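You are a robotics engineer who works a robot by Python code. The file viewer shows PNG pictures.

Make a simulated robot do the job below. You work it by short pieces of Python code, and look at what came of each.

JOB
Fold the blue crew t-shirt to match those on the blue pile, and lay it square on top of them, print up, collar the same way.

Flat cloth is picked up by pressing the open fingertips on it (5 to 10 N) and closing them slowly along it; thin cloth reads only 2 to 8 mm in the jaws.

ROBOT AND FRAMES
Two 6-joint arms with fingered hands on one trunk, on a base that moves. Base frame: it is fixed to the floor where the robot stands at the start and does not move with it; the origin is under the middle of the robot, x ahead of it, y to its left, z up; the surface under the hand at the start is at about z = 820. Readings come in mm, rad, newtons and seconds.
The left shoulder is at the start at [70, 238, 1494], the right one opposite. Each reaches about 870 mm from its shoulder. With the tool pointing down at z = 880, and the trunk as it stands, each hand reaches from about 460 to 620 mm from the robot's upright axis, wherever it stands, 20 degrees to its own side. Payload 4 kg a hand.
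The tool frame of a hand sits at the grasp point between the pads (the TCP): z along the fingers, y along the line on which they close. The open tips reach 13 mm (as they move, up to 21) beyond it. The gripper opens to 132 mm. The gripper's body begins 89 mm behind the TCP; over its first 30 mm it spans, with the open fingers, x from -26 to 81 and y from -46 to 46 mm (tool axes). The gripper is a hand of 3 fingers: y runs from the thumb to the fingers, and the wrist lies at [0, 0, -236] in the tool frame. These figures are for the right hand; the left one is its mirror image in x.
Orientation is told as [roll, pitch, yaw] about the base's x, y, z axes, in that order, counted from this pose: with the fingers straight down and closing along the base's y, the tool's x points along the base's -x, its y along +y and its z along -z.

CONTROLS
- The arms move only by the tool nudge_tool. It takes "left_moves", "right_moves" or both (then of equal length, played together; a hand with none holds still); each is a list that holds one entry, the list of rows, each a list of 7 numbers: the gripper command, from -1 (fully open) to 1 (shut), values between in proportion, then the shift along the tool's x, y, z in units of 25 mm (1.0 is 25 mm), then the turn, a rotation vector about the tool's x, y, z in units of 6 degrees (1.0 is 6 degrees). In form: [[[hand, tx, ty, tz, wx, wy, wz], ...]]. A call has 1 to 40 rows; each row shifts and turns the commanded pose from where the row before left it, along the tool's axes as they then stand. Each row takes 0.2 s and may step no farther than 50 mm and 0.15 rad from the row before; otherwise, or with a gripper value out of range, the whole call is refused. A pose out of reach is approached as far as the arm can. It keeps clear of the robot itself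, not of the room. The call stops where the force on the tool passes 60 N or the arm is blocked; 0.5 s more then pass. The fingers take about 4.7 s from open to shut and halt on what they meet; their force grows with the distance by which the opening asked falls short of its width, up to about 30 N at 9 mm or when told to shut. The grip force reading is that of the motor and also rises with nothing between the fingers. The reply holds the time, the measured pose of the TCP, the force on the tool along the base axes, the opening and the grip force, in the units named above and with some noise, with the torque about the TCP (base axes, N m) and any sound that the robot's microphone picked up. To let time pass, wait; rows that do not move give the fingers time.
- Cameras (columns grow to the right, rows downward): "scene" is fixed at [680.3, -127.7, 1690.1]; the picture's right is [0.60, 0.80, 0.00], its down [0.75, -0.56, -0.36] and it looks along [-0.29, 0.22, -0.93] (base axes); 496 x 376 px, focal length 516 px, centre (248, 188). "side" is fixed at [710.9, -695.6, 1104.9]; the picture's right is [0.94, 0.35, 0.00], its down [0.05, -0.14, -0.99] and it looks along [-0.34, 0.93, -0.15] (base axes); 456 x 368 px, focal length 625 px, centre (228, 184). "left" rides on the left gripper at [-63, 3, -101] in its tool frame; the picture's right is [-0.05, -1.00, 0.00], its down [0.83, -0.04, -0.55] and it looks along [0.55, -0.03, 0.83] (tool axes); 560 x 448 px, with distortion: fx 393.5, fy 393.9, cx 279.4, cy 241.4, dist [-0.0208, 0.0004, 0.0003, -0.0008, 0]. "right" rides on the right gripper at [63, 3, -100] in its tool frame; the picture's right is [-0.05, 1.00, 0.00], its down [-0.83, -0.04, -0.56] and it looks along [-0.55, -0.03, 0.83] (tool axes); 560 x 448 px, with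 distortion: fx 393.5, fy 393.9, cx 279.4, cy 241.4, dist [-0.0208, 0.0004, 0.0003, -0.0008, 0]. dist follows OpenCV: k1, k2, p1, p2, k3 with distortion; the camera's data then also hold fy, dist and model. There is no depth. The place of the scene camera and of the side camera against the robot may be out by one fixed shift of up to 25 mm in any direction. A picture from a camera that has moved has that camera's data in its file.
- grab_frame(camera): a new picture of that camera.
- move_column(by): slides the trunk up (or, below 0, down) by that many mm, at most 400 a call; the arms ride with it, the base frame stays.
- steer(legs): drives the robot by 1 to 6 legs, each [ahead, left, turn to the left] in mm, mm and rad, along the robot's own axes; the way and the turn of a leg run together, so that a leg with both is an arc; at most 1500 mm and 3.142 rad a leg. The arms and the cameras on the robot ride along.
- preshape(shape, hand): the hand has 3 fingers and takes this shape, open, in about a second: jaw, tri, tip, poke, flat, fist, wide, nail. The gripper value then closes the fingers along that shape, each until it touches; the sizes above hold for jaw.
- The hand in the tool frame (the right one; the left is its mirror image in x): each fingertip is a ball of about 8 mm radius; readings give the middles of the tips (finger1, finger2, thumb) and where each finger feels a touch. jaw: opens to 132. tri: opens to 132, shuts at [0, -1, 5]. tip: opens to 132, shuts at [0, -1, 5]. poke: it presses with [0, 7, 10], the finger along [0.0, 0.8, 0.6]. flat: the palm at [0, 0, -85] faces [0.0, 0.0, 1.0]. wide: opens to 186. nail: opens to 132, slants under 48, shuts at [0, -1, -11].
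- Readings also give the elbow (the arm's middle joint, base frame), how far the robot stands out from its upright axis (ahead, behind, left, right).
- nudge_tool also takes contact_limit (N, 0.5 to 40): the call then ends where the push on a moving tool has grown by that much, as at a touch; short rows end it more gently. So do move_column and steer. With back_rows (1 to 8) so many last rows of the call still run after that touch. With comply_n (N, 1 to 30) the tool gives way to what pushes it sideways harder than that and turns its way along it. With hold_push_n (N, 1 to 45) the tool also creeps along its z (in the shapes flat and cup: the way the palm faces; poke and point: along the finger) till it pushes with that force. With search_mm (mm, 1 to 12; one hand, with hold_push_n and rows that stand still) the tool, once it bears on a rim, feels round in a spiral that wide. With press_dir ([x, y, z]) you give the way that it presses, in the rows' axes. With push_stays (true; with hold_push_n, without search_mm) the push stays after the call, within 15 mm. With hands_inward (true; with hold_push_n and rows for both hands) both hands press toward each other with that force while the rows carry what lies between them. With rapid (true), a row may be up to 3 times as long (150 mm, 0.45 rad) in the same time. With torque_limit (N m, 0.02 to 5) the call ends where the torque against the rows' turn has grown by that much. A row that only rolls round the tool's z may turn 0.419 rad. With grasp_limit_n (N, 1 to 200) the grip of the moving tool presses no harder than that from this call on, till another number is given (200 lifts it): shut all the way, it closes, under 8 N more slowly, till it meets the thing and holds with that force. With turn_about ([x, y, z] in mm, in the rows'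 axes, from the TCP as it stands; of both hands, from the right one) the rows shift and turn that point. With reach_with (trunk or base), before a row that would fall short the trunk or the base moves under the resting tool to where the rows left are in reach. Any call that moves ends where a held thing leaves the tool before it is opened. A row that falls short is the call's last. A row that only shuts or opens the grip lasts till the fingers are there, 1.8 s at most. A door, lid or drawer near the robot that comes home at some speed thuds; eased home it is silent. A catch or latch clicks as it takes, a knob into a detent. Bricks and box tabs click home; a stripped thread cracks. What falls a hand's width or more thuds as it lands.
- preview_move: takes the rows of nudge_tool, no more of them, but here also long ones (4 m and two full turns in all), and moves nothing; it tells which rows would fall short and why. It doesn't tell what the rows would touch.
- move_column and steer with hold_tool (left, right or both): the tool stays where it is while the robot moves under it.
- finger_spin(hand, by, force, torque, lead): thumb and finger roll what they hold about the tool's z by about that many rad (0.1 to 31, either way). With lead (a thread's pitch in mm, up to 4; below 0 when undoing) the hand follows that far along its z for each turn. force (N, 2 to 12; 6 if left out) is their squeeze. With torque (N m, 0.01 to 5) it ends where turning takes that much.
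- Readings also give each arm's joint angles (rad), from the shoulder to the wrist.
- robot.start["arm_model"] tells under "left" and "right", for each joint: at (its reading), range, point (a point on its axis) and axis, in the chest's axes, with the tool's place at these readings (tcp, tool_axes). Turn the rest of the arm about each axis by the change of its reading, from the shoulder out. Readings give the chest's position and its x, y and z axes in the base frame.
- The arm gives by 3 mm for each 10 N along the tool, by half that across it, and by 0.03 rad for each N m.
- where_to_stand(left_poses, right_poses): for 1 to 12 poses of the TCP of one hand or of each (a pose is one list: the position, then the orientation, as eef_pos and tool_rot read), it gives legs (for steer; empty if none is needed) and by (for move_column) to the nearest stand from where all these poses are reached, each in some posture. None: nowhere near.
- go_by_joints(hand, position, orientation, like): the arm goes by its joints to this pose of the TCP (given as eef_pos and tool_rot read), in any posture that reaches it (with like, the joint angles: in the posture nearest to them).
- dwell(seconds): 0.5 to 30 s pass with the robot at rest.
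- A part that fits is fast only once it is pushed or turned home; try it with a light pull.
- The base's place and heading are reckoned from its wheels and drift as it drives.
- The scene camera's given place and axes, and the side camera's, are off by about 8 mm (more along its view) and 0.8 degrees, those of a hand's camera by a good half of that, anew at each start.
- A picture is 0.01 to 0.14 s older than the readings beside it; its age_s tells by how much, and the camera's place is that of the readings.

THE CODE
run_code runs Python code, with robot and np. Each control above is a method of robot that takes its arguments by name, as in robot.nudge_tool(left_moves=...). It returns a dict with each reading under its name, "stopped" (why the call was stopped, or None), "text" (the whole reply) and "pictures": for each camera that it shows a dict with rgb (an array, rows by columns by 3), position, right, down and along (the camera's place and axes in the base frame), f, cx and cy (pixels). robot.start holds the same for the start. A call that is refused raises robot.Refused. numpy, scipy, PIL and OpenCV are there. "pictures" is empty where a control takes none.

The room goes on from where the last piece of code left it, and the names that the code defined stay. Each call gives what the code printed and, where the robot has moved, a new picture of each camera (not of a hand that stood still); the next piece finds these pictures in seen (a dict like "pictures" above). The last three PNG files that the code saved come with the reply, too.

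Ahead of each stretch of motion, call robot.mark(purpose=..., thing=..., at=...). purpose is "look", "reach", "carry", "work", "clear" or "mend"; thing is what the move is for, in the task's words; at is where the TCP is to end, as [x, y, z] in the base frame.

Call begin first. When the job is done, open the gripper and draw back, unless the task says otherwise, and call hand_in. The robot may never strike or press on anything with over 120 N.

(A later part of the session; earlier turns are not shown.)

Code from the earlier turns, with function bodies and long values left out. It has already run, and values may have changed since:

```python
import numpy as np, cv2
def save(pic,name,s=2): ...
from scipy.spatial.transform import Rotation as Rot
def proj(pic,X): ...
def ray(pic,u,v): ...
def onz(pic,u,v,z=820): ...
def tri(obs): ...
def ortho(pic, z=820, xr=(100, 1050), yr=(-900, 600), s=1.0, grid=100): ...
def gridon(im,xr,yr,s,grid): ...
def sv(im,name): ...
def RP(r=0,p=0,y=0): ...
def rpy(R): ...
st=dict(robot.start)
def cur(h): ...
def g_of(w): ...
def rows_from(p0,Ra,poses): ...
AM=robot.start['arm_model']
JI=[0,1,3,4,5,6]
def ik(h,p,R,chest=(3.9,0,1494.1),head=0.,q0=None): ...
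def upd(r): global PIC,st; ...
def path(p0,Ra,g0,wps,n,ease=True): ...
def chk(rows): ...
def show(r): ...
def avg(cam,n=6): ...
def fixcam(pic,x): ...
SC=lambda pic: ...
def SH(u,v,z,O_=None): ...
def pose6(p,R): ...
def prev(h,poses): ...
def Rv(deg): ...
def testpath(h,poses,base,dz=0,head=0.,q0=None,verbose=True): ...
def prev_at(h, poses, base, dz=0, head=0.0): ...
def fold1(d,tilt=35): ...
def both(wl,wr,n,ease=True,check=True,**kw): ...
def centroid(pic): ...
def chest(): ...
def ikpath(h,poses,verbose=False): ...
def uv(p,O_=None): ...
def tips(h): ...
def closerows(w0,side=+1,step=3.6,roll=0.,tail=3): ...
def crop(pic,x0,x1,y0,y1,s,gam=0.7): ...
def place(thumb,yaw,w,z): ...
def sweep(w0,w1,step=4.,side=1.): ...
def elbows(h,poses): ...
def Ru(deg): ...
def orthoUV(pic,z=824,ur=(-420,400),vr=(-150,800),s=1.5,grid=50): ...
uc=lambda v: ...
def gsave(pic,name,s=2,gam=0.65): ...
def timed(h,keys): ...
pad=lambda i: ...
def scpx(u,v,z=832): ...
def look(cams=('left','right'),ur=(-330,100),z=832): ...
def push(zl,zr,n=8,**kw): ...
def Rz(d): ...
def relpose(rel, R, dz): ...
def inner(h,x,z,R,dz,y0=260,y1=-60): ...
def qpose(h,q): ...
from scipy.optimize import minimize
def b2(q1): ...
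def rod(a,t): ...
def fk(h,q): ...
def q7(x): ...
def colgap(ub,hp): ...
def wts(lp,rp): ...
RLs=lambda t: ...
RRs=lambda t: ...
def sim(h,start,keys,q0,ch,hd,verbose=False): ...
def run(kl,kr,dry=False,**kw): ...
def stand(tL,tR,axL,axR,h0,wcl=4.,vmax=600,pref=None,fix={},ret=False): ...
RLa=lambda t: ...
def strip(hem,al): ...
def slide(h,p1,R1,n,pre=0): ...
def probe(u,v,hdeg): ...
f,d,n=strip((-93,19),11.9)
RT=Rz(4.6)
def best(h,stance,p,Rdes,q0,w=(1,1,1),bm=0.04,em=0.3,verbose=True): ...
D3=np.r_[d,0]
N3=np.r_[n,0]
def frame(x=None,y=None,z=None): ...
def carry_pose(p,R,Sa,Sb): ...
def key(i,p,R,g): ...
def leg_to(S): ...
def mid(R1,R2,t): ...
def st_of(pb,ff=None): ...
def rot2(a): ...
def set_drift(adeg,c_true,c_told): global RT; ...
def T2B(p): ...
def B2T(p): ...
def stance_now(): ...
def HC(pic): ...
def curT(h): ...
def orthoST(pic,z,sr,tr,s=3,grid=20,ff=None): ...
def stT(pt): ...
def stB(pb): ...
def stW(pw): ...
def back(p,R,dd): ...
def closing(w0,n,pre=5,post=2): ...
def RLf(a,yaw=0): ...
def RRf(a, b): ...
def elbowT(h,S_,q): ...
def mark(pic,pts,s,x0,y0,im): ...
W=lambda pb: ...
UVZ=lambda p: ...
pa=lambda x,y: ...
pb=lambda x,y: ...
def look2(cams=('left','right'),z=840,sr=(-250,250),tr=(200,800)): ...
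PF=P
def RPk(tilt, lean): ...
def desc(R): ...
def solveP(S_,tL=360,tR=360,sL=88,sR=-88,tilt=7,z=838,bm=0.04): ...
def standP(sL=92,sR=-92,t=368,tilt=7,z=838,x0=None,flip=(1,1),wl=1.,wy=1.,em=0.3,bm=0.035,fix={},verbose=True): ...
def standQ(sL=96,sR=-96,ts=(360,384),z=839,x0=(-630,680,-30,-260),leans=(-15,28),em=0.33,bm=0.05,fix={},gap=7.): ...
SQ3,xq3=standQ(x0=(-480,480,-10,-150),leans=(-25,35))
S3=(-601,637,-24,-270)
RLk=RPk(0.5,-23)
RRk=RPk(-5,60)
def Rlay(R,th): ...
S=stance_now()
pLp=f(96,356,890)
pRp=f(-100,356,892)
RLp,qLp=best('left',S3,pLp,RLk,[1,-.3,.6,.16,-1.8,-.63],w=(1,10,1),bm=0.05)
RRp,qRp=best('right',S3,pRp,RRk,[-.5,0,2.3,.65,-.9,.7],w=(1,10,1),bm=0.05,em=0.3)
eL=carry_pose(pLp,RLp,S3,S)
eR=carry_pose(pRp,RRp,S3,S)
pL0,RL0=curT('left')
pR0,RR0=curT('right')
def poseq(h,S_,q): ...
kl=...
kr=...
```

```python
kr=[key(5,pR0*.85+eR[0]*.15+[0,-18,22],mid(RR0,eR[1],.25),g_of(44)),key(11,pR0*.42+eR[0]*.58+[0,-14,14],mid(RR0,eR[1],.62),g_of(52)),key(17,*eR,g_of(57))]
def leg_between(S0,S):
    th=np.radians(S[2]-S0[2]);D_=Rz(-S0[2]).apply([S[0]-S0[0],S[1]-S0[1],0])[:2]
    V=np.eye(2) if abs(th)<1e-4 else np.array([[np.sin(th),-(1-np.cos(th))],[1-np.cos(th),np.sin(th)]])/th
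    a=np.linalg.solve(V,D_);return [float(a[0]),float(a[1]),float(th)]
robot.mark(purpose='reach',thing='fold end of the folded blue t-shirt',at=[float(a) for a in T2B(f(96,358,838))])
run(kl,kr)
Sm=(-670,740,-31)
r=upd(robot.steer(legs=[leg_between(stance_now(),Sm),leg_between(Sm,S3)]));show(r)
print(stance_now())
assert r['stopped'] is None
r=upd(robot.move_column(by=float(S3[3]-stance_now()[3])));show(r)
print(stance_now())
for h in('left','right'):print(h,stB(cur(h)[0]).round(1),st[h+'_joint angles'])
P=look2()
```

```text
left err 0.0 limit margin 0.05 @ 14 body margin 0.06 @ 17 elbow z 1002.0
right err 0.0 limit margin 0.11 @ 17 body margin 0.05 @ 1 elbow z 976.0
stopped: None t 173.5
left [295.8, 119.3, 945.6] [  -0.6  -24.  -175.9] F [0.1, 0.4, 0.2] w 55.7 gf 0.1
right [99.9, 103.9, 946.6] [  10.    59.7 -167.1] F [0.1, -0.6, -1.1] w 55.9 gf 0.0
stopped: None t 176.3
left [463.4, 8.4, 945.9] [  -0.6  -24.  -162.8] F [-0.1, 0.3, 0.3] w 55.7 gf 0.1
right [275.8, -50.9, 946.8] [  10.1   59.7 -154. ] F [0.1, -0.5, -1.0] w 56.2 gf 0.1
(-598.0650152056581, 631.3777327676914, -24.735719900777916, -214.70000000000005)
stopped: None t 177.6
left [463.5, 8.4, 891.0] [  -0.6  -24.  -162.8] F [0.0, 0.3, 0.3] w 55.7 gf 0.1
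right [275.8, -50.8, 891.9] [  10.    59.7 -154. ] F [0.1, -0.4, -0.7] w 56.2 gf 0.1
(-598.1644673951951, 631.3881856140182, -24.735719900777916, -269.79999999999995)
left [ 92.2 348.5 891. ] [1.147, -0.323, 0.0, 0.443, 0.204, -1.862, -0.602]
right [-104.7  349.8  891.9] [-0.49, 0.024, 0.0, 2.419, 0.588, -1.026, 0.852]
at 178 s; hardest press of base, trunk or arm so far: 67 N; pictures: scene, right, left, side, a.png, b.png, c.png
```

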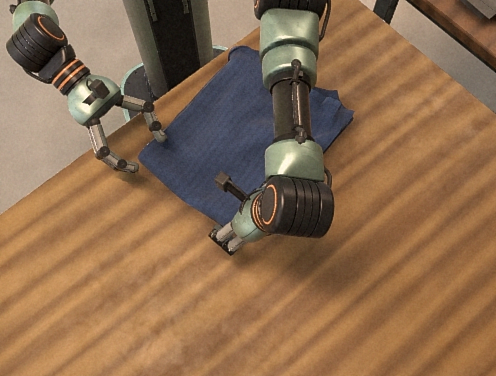

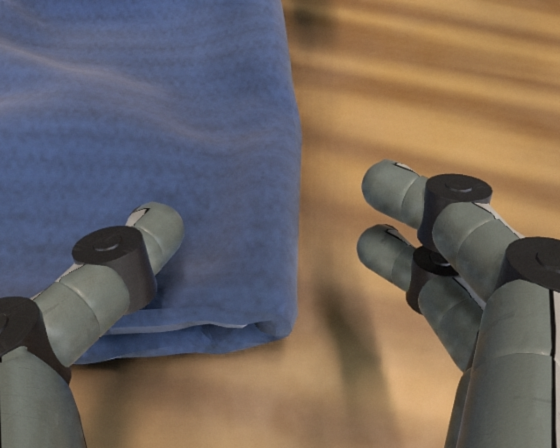

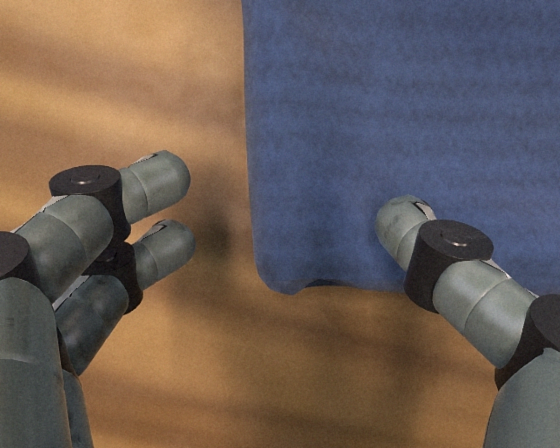

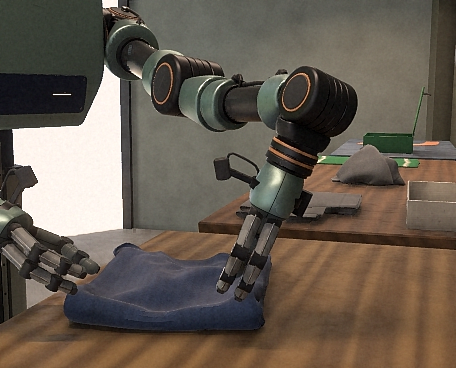

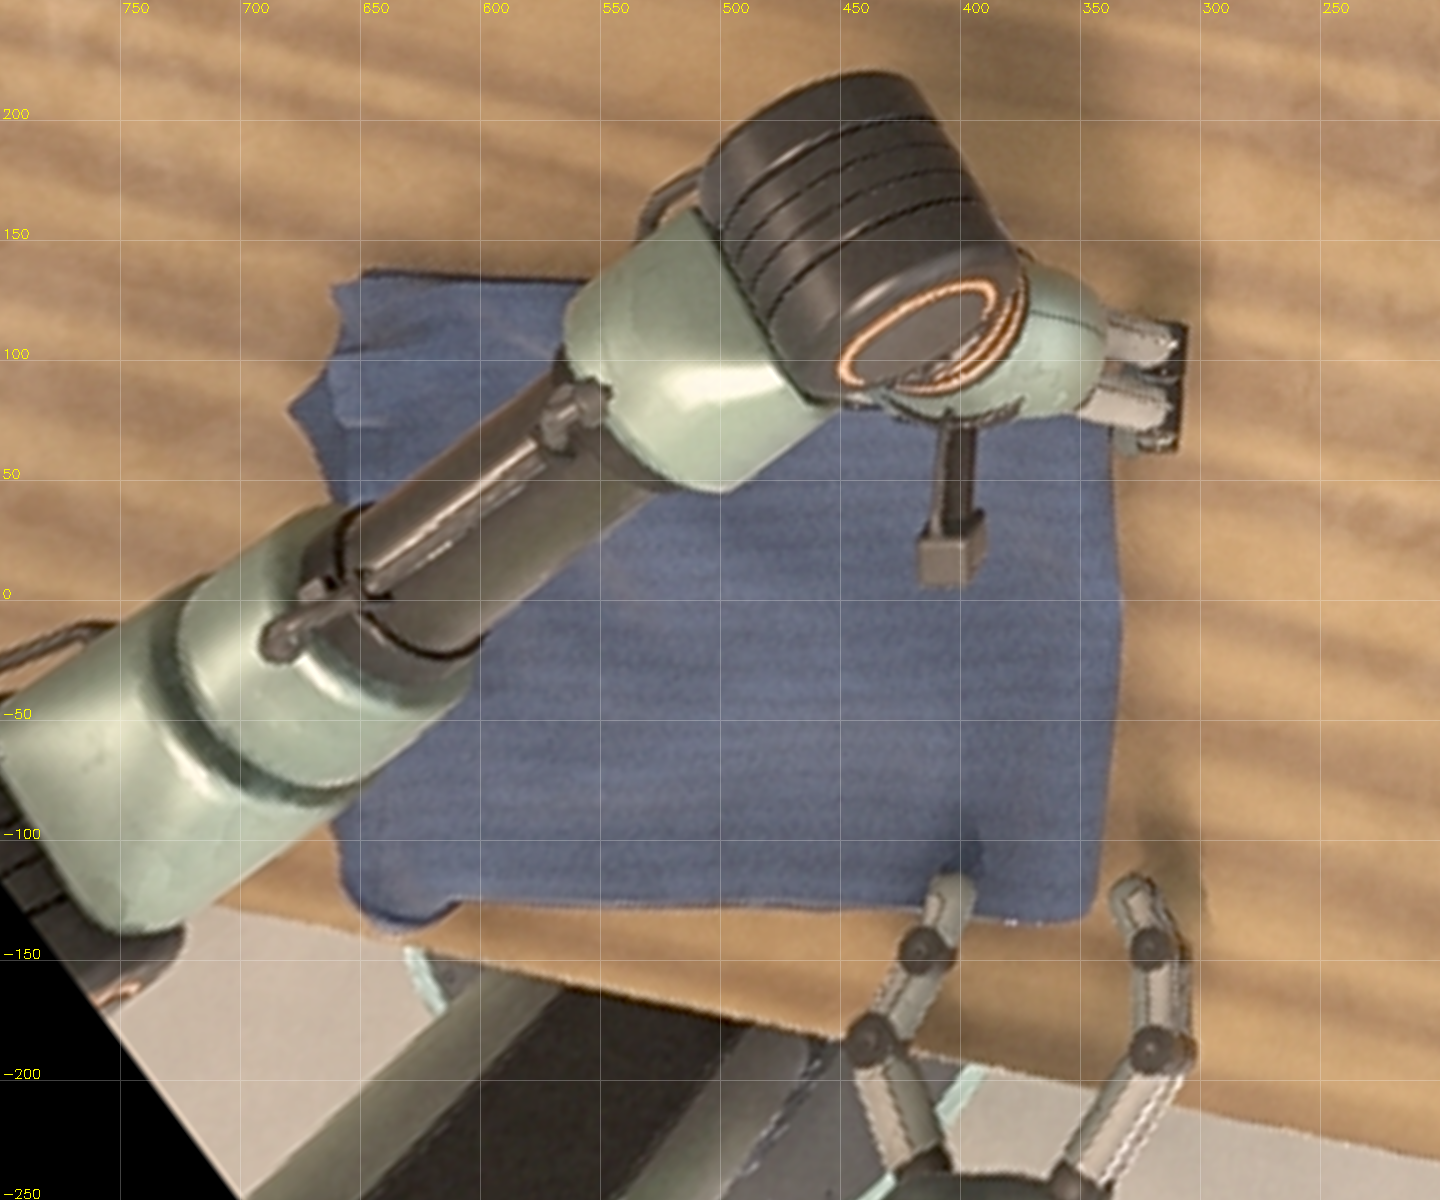

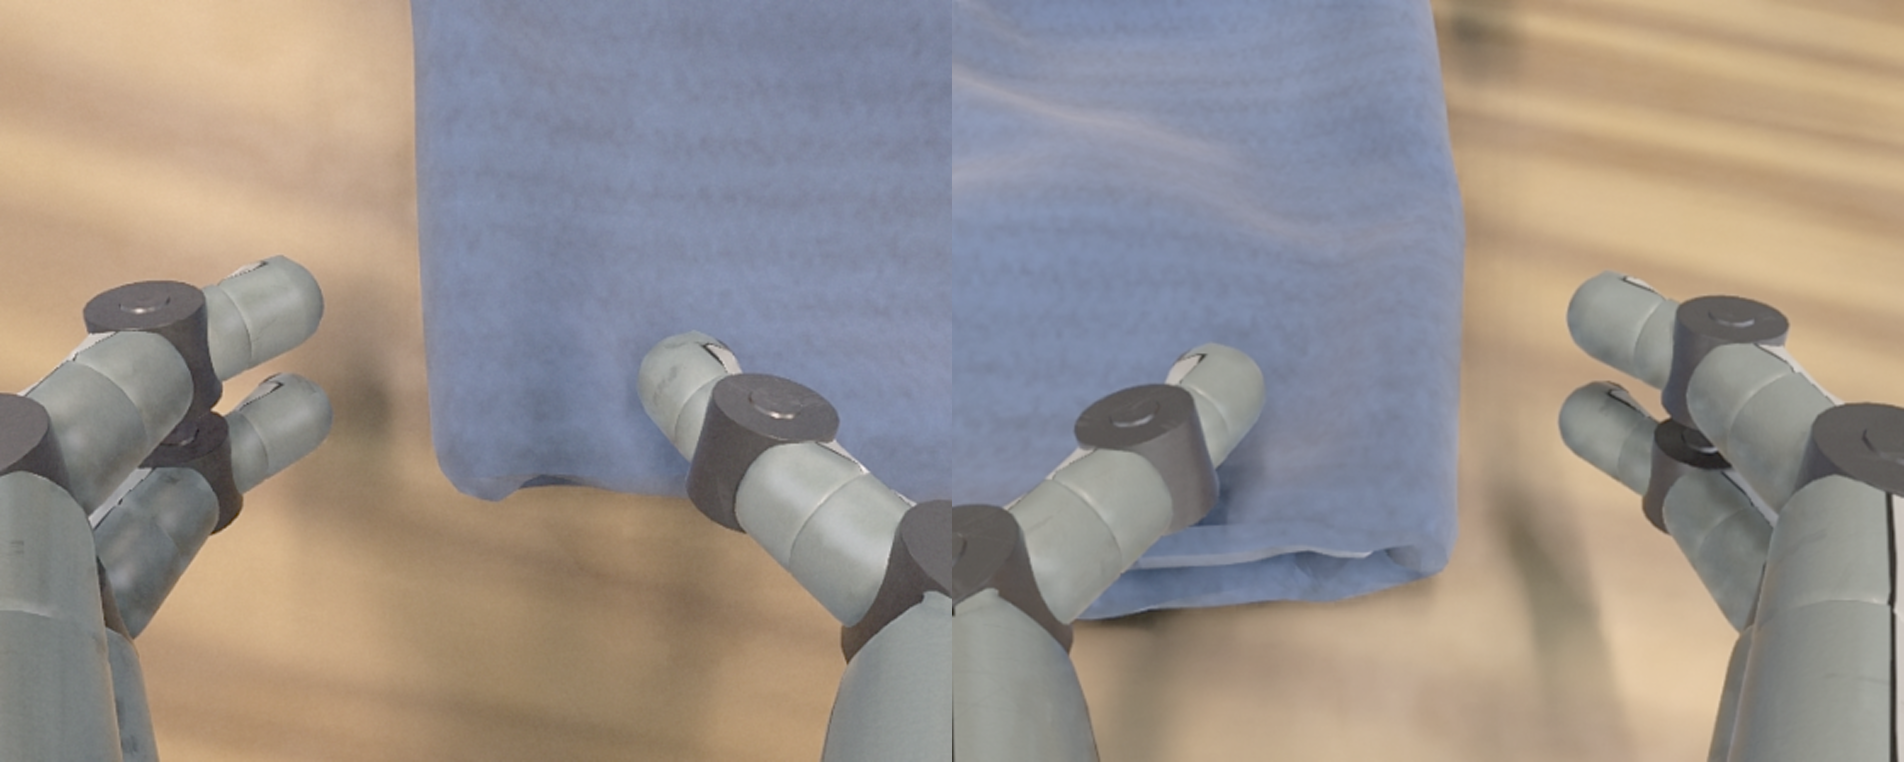

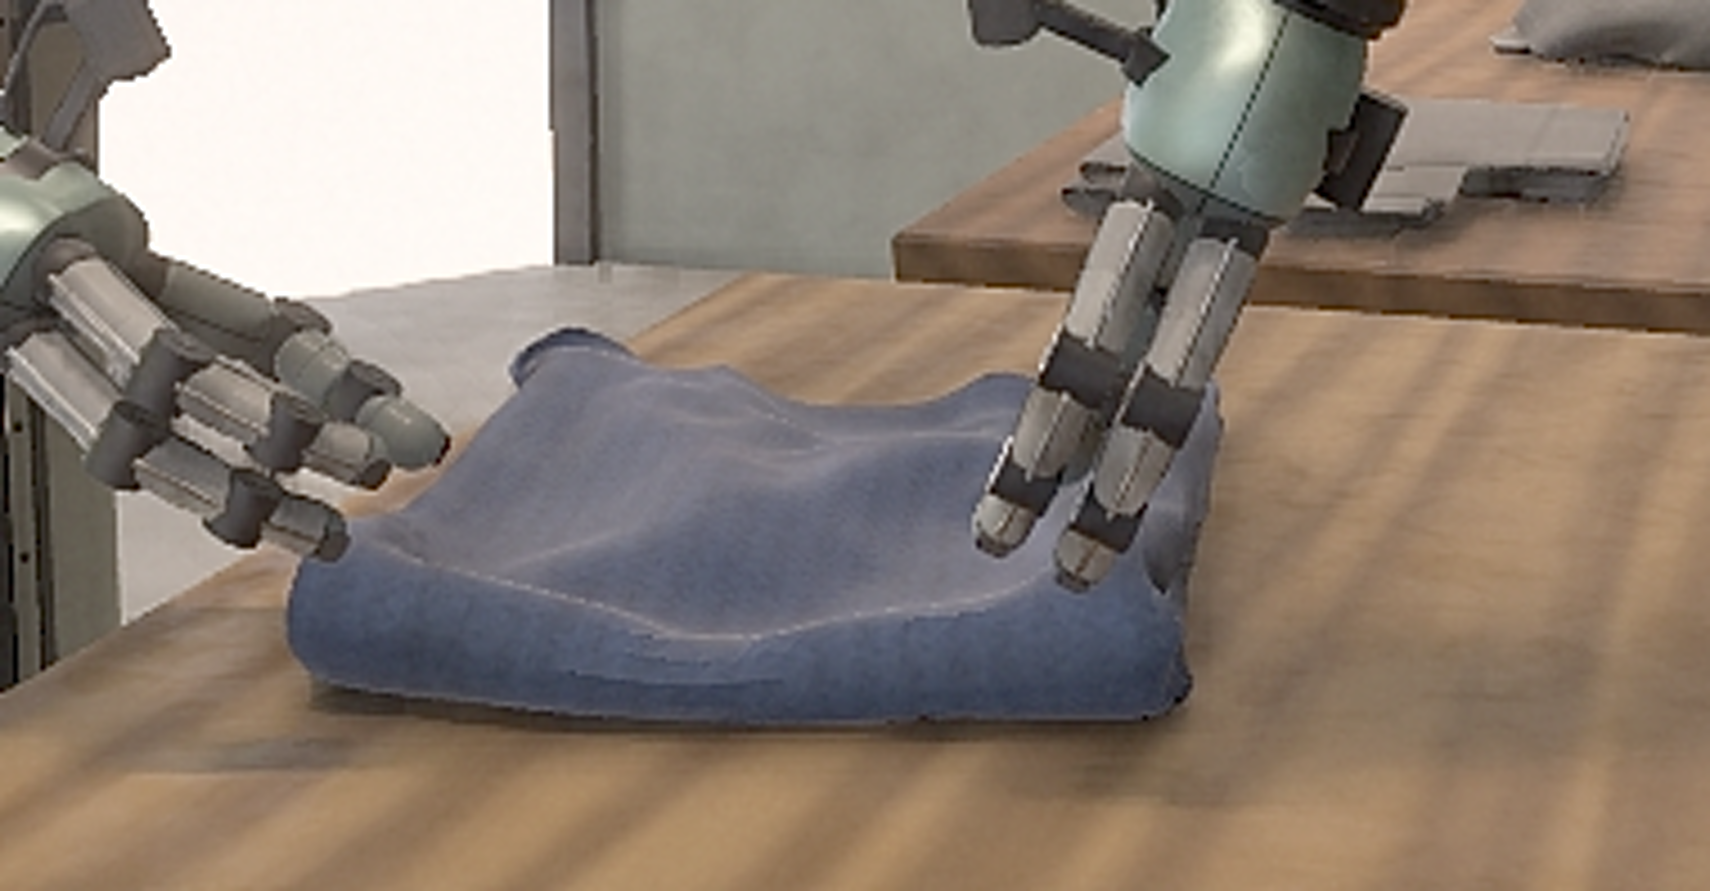

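```python
kw=dict(sr=(-170,170),tr=(290,470),s=3,grid=20)
sv(np.hstack([orthoST(HC(P['left']),841,**kw),orthoST(HC(P['right']),841,**kw),orthoST(SC(PF['scene']),841,**kw)]),'a.png')
for h in('left','right'):print(h,[stB(x).round(1) for x in tips(h)],stW(HC(P[h])['position']).round())
pts=[W(x) for h in('left','right') for x in tips(h)]
sv(mark(SC(P['scene']),pts,7,80,110,np.ascontiguousarray(crop(P['scene'],80,290,110,270,7))),'b.png')
```

```text
left [array([ 78.5, 312.8, 890.5]), array([100.2, 312.3, 882.1]), array([ 91.5, 385.6, 886.9])] [  76.  344. 1009.]
right [array([-94.9, 314.9, 903.1]), array([-105.5,  313.2,  881.2]), array([-100.5,  386.3,  886.3])] [-162.  357.  997.]
at 178 s; hardest press of base, trunk or arm so far: 67 N; pictures: a.png, b.png
```

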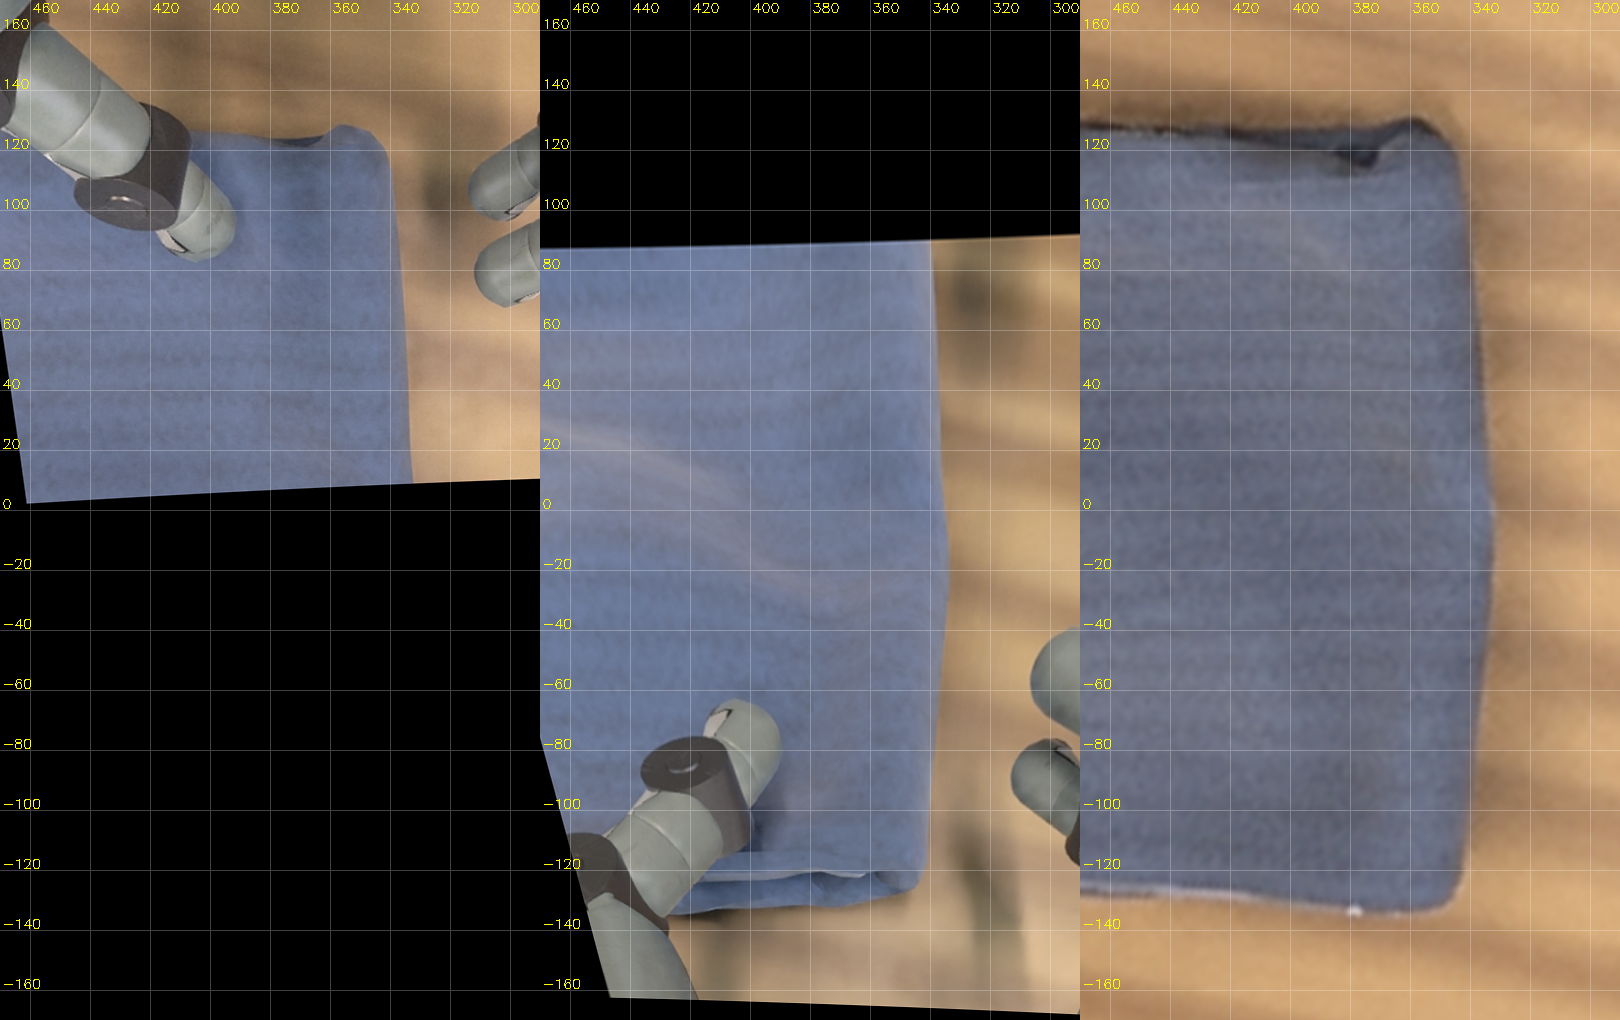

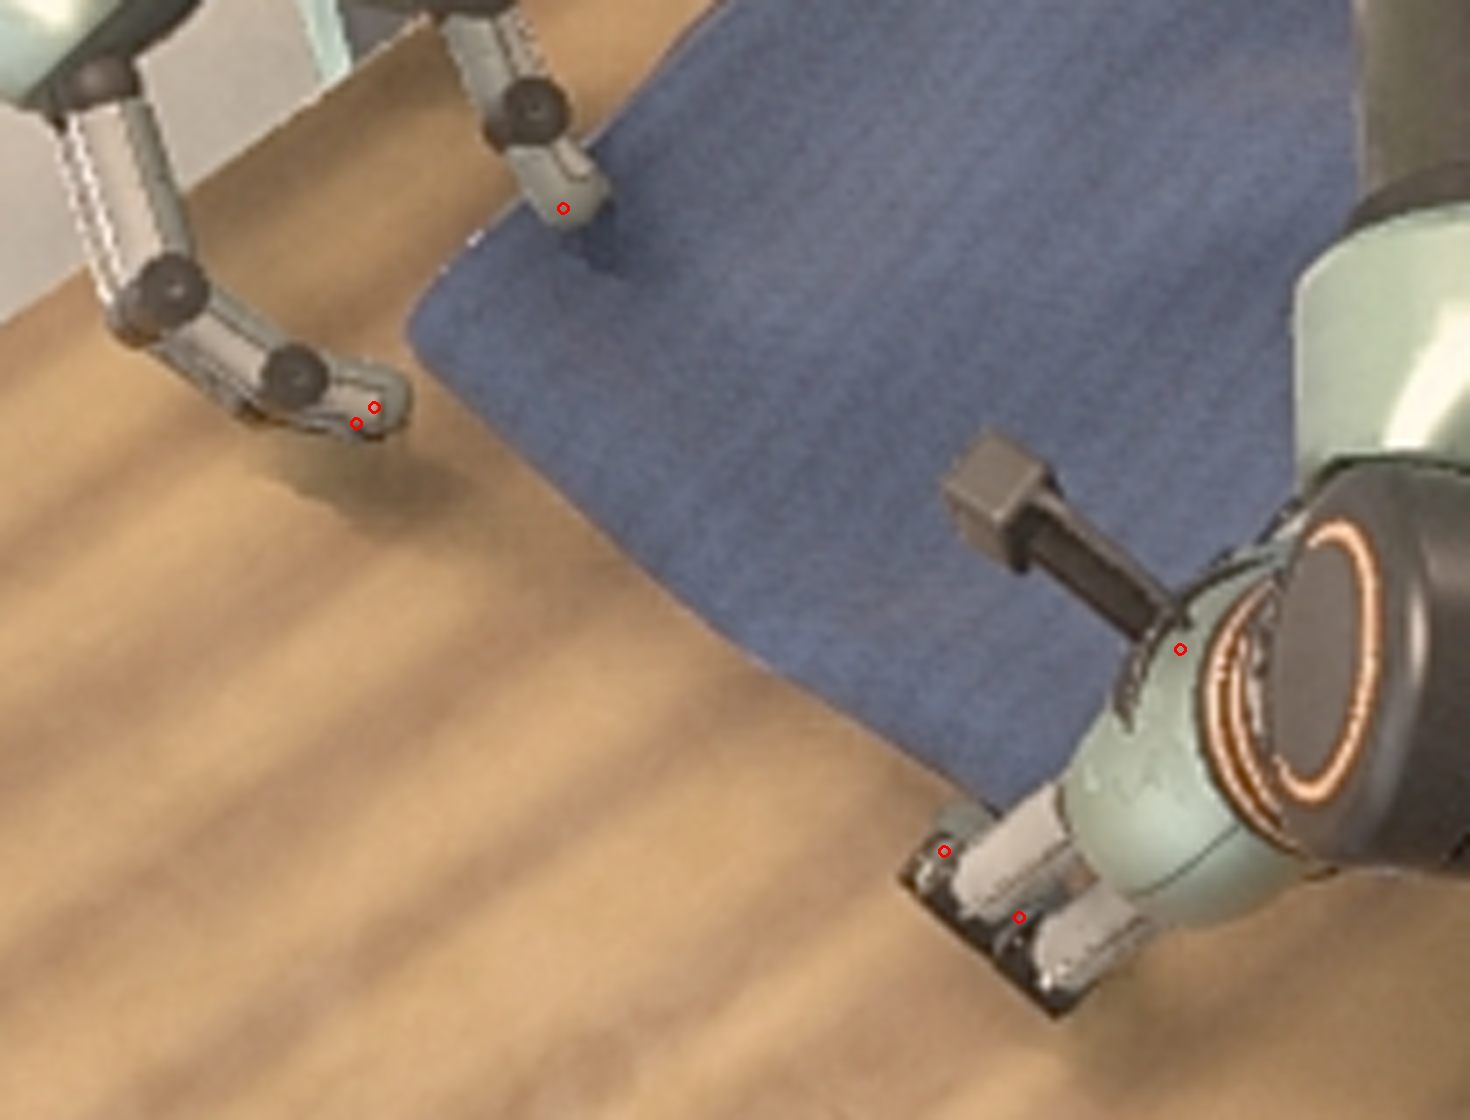

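```python
S=stance_now()
RLk=RPk(0.5,-23);RRk=RPk(-4.5,60)
def tcp_for(R,s,t_th,z_th,w): return f(s,t_th,z_th)-R.apply([0,-(w/2+8.5),4])
wk=55
pLk=tcp_for(RLk,92,391,835.3,wk);pRk=tcp_for(RRk,-97,391,835.3,wk)
c_,hd=chest()
for h,p,R,sg in(('left',pLk,RLk,-1),('right',pRk,RRk,1)):
    print(h,stT(p).round(1),[stT(p+R.apply([x,wk/2+8,5])).round(1) for x in(-12,12)])
    for dt in(0,24):
        q,e,m=ik(h,T2B(p+N3*dt),RT*R,c_,hd,st[h+'_joint angles']);print('   ',q.round(2),round(e,1),round(m,3),round(q[1]-b2(q[0]),3))
up=lambda z:np.array([0,0,z])
kl=[key(6,pLk+up(8),RLk,g_of(wk))];kr=[key(6,pRk+up(8),RRk,g_of(wk))]
run(kl+[key(8,pLk,RLk,0),key(14,pLk+N3*24,RLk,1)],kr+[key(8,pRk,RRk,0),key(14,pRk+N3*24,RRk,1)],dry=True)
```

```text
left [ 93.6 355.  838.7] [array([ 80.6, 319.5, 838.4]), array([102.7, 319.6, 829.1])]
    [ 1.19 -0.3   0.    0.19  0.21 -1.64 -0.65] 1.3 0.101 0.078
    [ 0.95 -0.29  0.    0.65  0.14 -1.88 -0.64] 0.0 0.11 0.038
right [-100.5  355.3  840.1] [array([-102.1,  318.9,  830.1]), array([-90.1, 320.5, 850.8])]
    [-0.51 -0.02  0.    2.26  0.66 -0.92  0.7 ] 0.0 0.255 0.124
    [-0.56 -0.16  0.    2.28  0.62 -0.95  0.58] 0.0 0.229 -0.019
left err 11.9 limit margin 0.0 @ 11 body margin 0.06 @ 2 elbow z 1130.0
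right err 0.0 limit margin 0.13 @ 1 body margin -0.02 @ 14 elbow z 927.0
at 178 s; hardest press of base, trunk or arm so far: 67 N; pictures: scene, side
```

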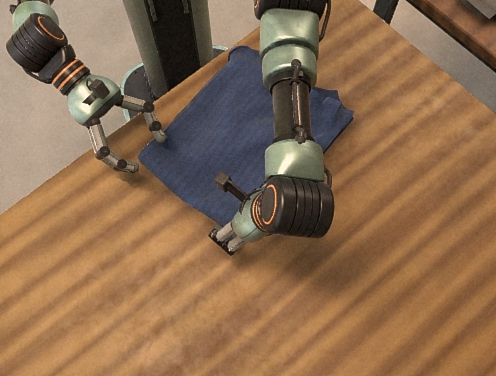

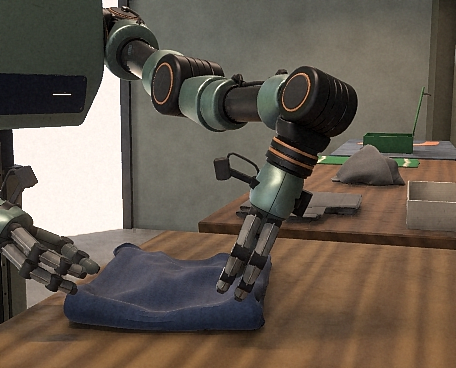

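```python
RLk=RPk(-0.3,-19.5);RRk=Rz(3.5)*RPk(-4.7,61)
pLk=tcp_for(RLk,91,391,835.3,wk);pRk=tcp_for(RRk,-98,391,835.3,wk)
for h,p,R in(('left',pLk,RLk),('right',pRk,RRk)):
    print(h,stT(p).round(1),[stT(p+R.apply([x,wk/2+8,5])).round(1) for x in(-12,12)])
    for dt in(0,24):
        q,e,m=ik(h,T2B(p+N3*dt),RT*R,c_,hd,st[h+'_joint angles']);print('   ',q.round(2),round(e,1),round(m,3),round(q[1]-b2(q[0]),3))
kl=[key(6,pLk+up(8),RLk,g_of(wk))];kr=[key(6,pRk+up(8),RRk,g_of(wk))]
run(kl+[key(8,pLk,RLk,0),key(14,pLk+N3*24,RLk,1)],kr+[key(8,pRk,RRk,0),key(14,pRk+N3*24,RRk,1)],dry=True)
```

```text
left [ 92.3 355.  839.3] [array([ 79.4, 319.5, 838.7]), array([102. , 319.5, 830.7])]
    [ 1.   -0.33  0.    0.55  0.1  -1.78 -0.62] 0.0 0.073 0.013
    [ 0.87 -0.32  0.    0.8   0.07 -1.9  -0.65] 0.0 0.084 -0.003
right [-99.3 355.1 840.2] [array([-98.5, 318.7, 830.2]), array([-87. , 321.1, 851.1])]
    [-0.48  0.05  0.    2.23  0.75 -0.91  0.67] 0.0 0.281 0.197
    [-0.53 -0.08  0.    2.26  0.7  -0.95  0.57] 0.0 0.251 0.064
left err 0.0 limit margin 0.07 @ 6 body margin -0.0 @ 14 elbow z 1052.0
right err 0.0 limit margin 0.14 @ 1 body margin 0.06 @ 14 elbow z 927.0
at 178 s; hardest press of base, trunk or arm so far: 67 N; pictures: scene, side
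```

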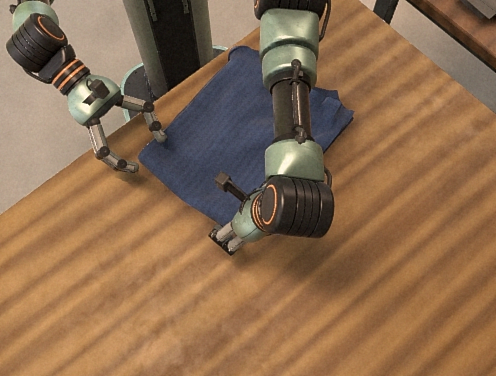

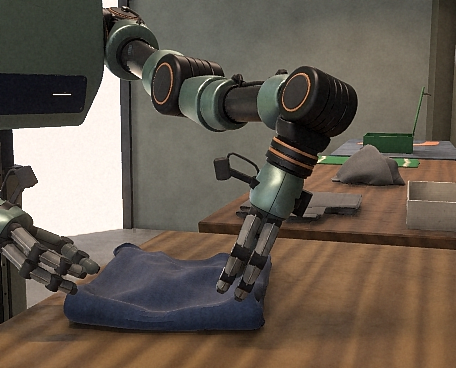

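```python
RLk=RPk(-0.6,-21.8);RLe=RPk(-0.8,-24.5)
pLk=tcp_for(RLk,91,391,835.5,wk);pRk=tcp_for(RRk,-98,391,835.5,wk)
pLe=tcp_for(RLe,91,391,835.5,8);pRe=tcp_for(RRk,-98,391,835.5,8)
for h,p,R in(('left',pLk,RLk),('left',pLe,RLe),('right',pRk,RRk),('right',pRe,RRk)):
    q,e,m=ik(h,T2B(p),RT*R,c_,hd,st[h+'_joint angles']);print(h,stT(p).round(1),q.round(2),round(e,1),round(m,3),round(q[1]-b2(q[0]),3))
kl=[key(6,pLk+up(7),RLk,g_of(wk))];kr=[key(6,pRk+up(7),RRk,g_of(wk))]
run(kl,kr)
r=run([key(2,pLk,RLk,g_of(wk)),key(4,pLk,RLk,g_of(wk))],[key(2,pRk,RRk,g_of(wk)),key(4,pRk,RRk,g_of(wk))],contact_limit=10)
for h in('left','right'):print(h,[stB(x).round(1) for x in tips(h)],r.get(h+'_mean force'))
P=look2()
```

```text
left [ 92.5 355.  839.6] [ 1.05 -0.31  0.    0.45  0.16 -1.75 -0.63] 0.0 0.091 0.04
left [ 92.7 378.6 839.3] [ 0.94 -0.28  0.    0.65  0.18 -1.88 -0.65] 0.0 0.121 0.049
right [-99.3 355.1 840.4] [-0.48  0.05  0.    2.23  0.75 -0.91  0.67] 0.0 0.28 0.197
right [-100.7  378.5  838.5] [-0.54 -0.07  0.    2.26  0.71 -0.94  0.57] 0.0 0.255 0.074
left err 0.0 limit margin 0.09 @ 2 body margin 0.04 @ 6 elbow z 1098.0
right err 0.0 limit margin 0.13 @ 1 body margin 0.17 @ 1 elbow z 927.0
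stopped: None t 179.3
left [461.7, 15.0, 846.2] [   0.5  -22.  -162.2] F [-0.1, 0.2, 0.8] w 54.7 gf 0.0
right [279.8, -44.1, 846.8] [   9.1   60.6 -150.8] F [0.3, -0.9, -0.6] w 54.5 gf 0.0
left err 0.0 limit margin 0.09 @ 1 body margin 0.04 @ 2 elbow z 1101.0
right err 0.0 limit margin 0.27 @ 1 body margin 0.2 @ 1 elbow z 927.0
stopped: None t 180.2
left [461.7, 14.4, 841.5] [   0.6  -21.7 -162.3] F [0.1, 0.2, 4.8] w 55.2 gf 0.2
right [278.8, -44.2, 841.5] [   9.6   60.9 -150.3] F [0.4, -0.6, 1.6] w 54.2 gf 0.0
left [array([ 79.2, 318.8, 841.1]), array([101.2, 320.4, 832.7]), array([ 90.9, 391.6, 836.6])] [0.16, 0.13, 4.75]
right [array([-87.8, 320.9, 852.7]), array([-97.4, 319.3, 831.3]), array([-99.1, 391.2, 837.4])] [0.33, -0.53, 1.36]
at 181 s; hardest press of base, trunk or arm so far: 67 N; pictures: scene, right, left, side, a.png, b.png, c.png
```

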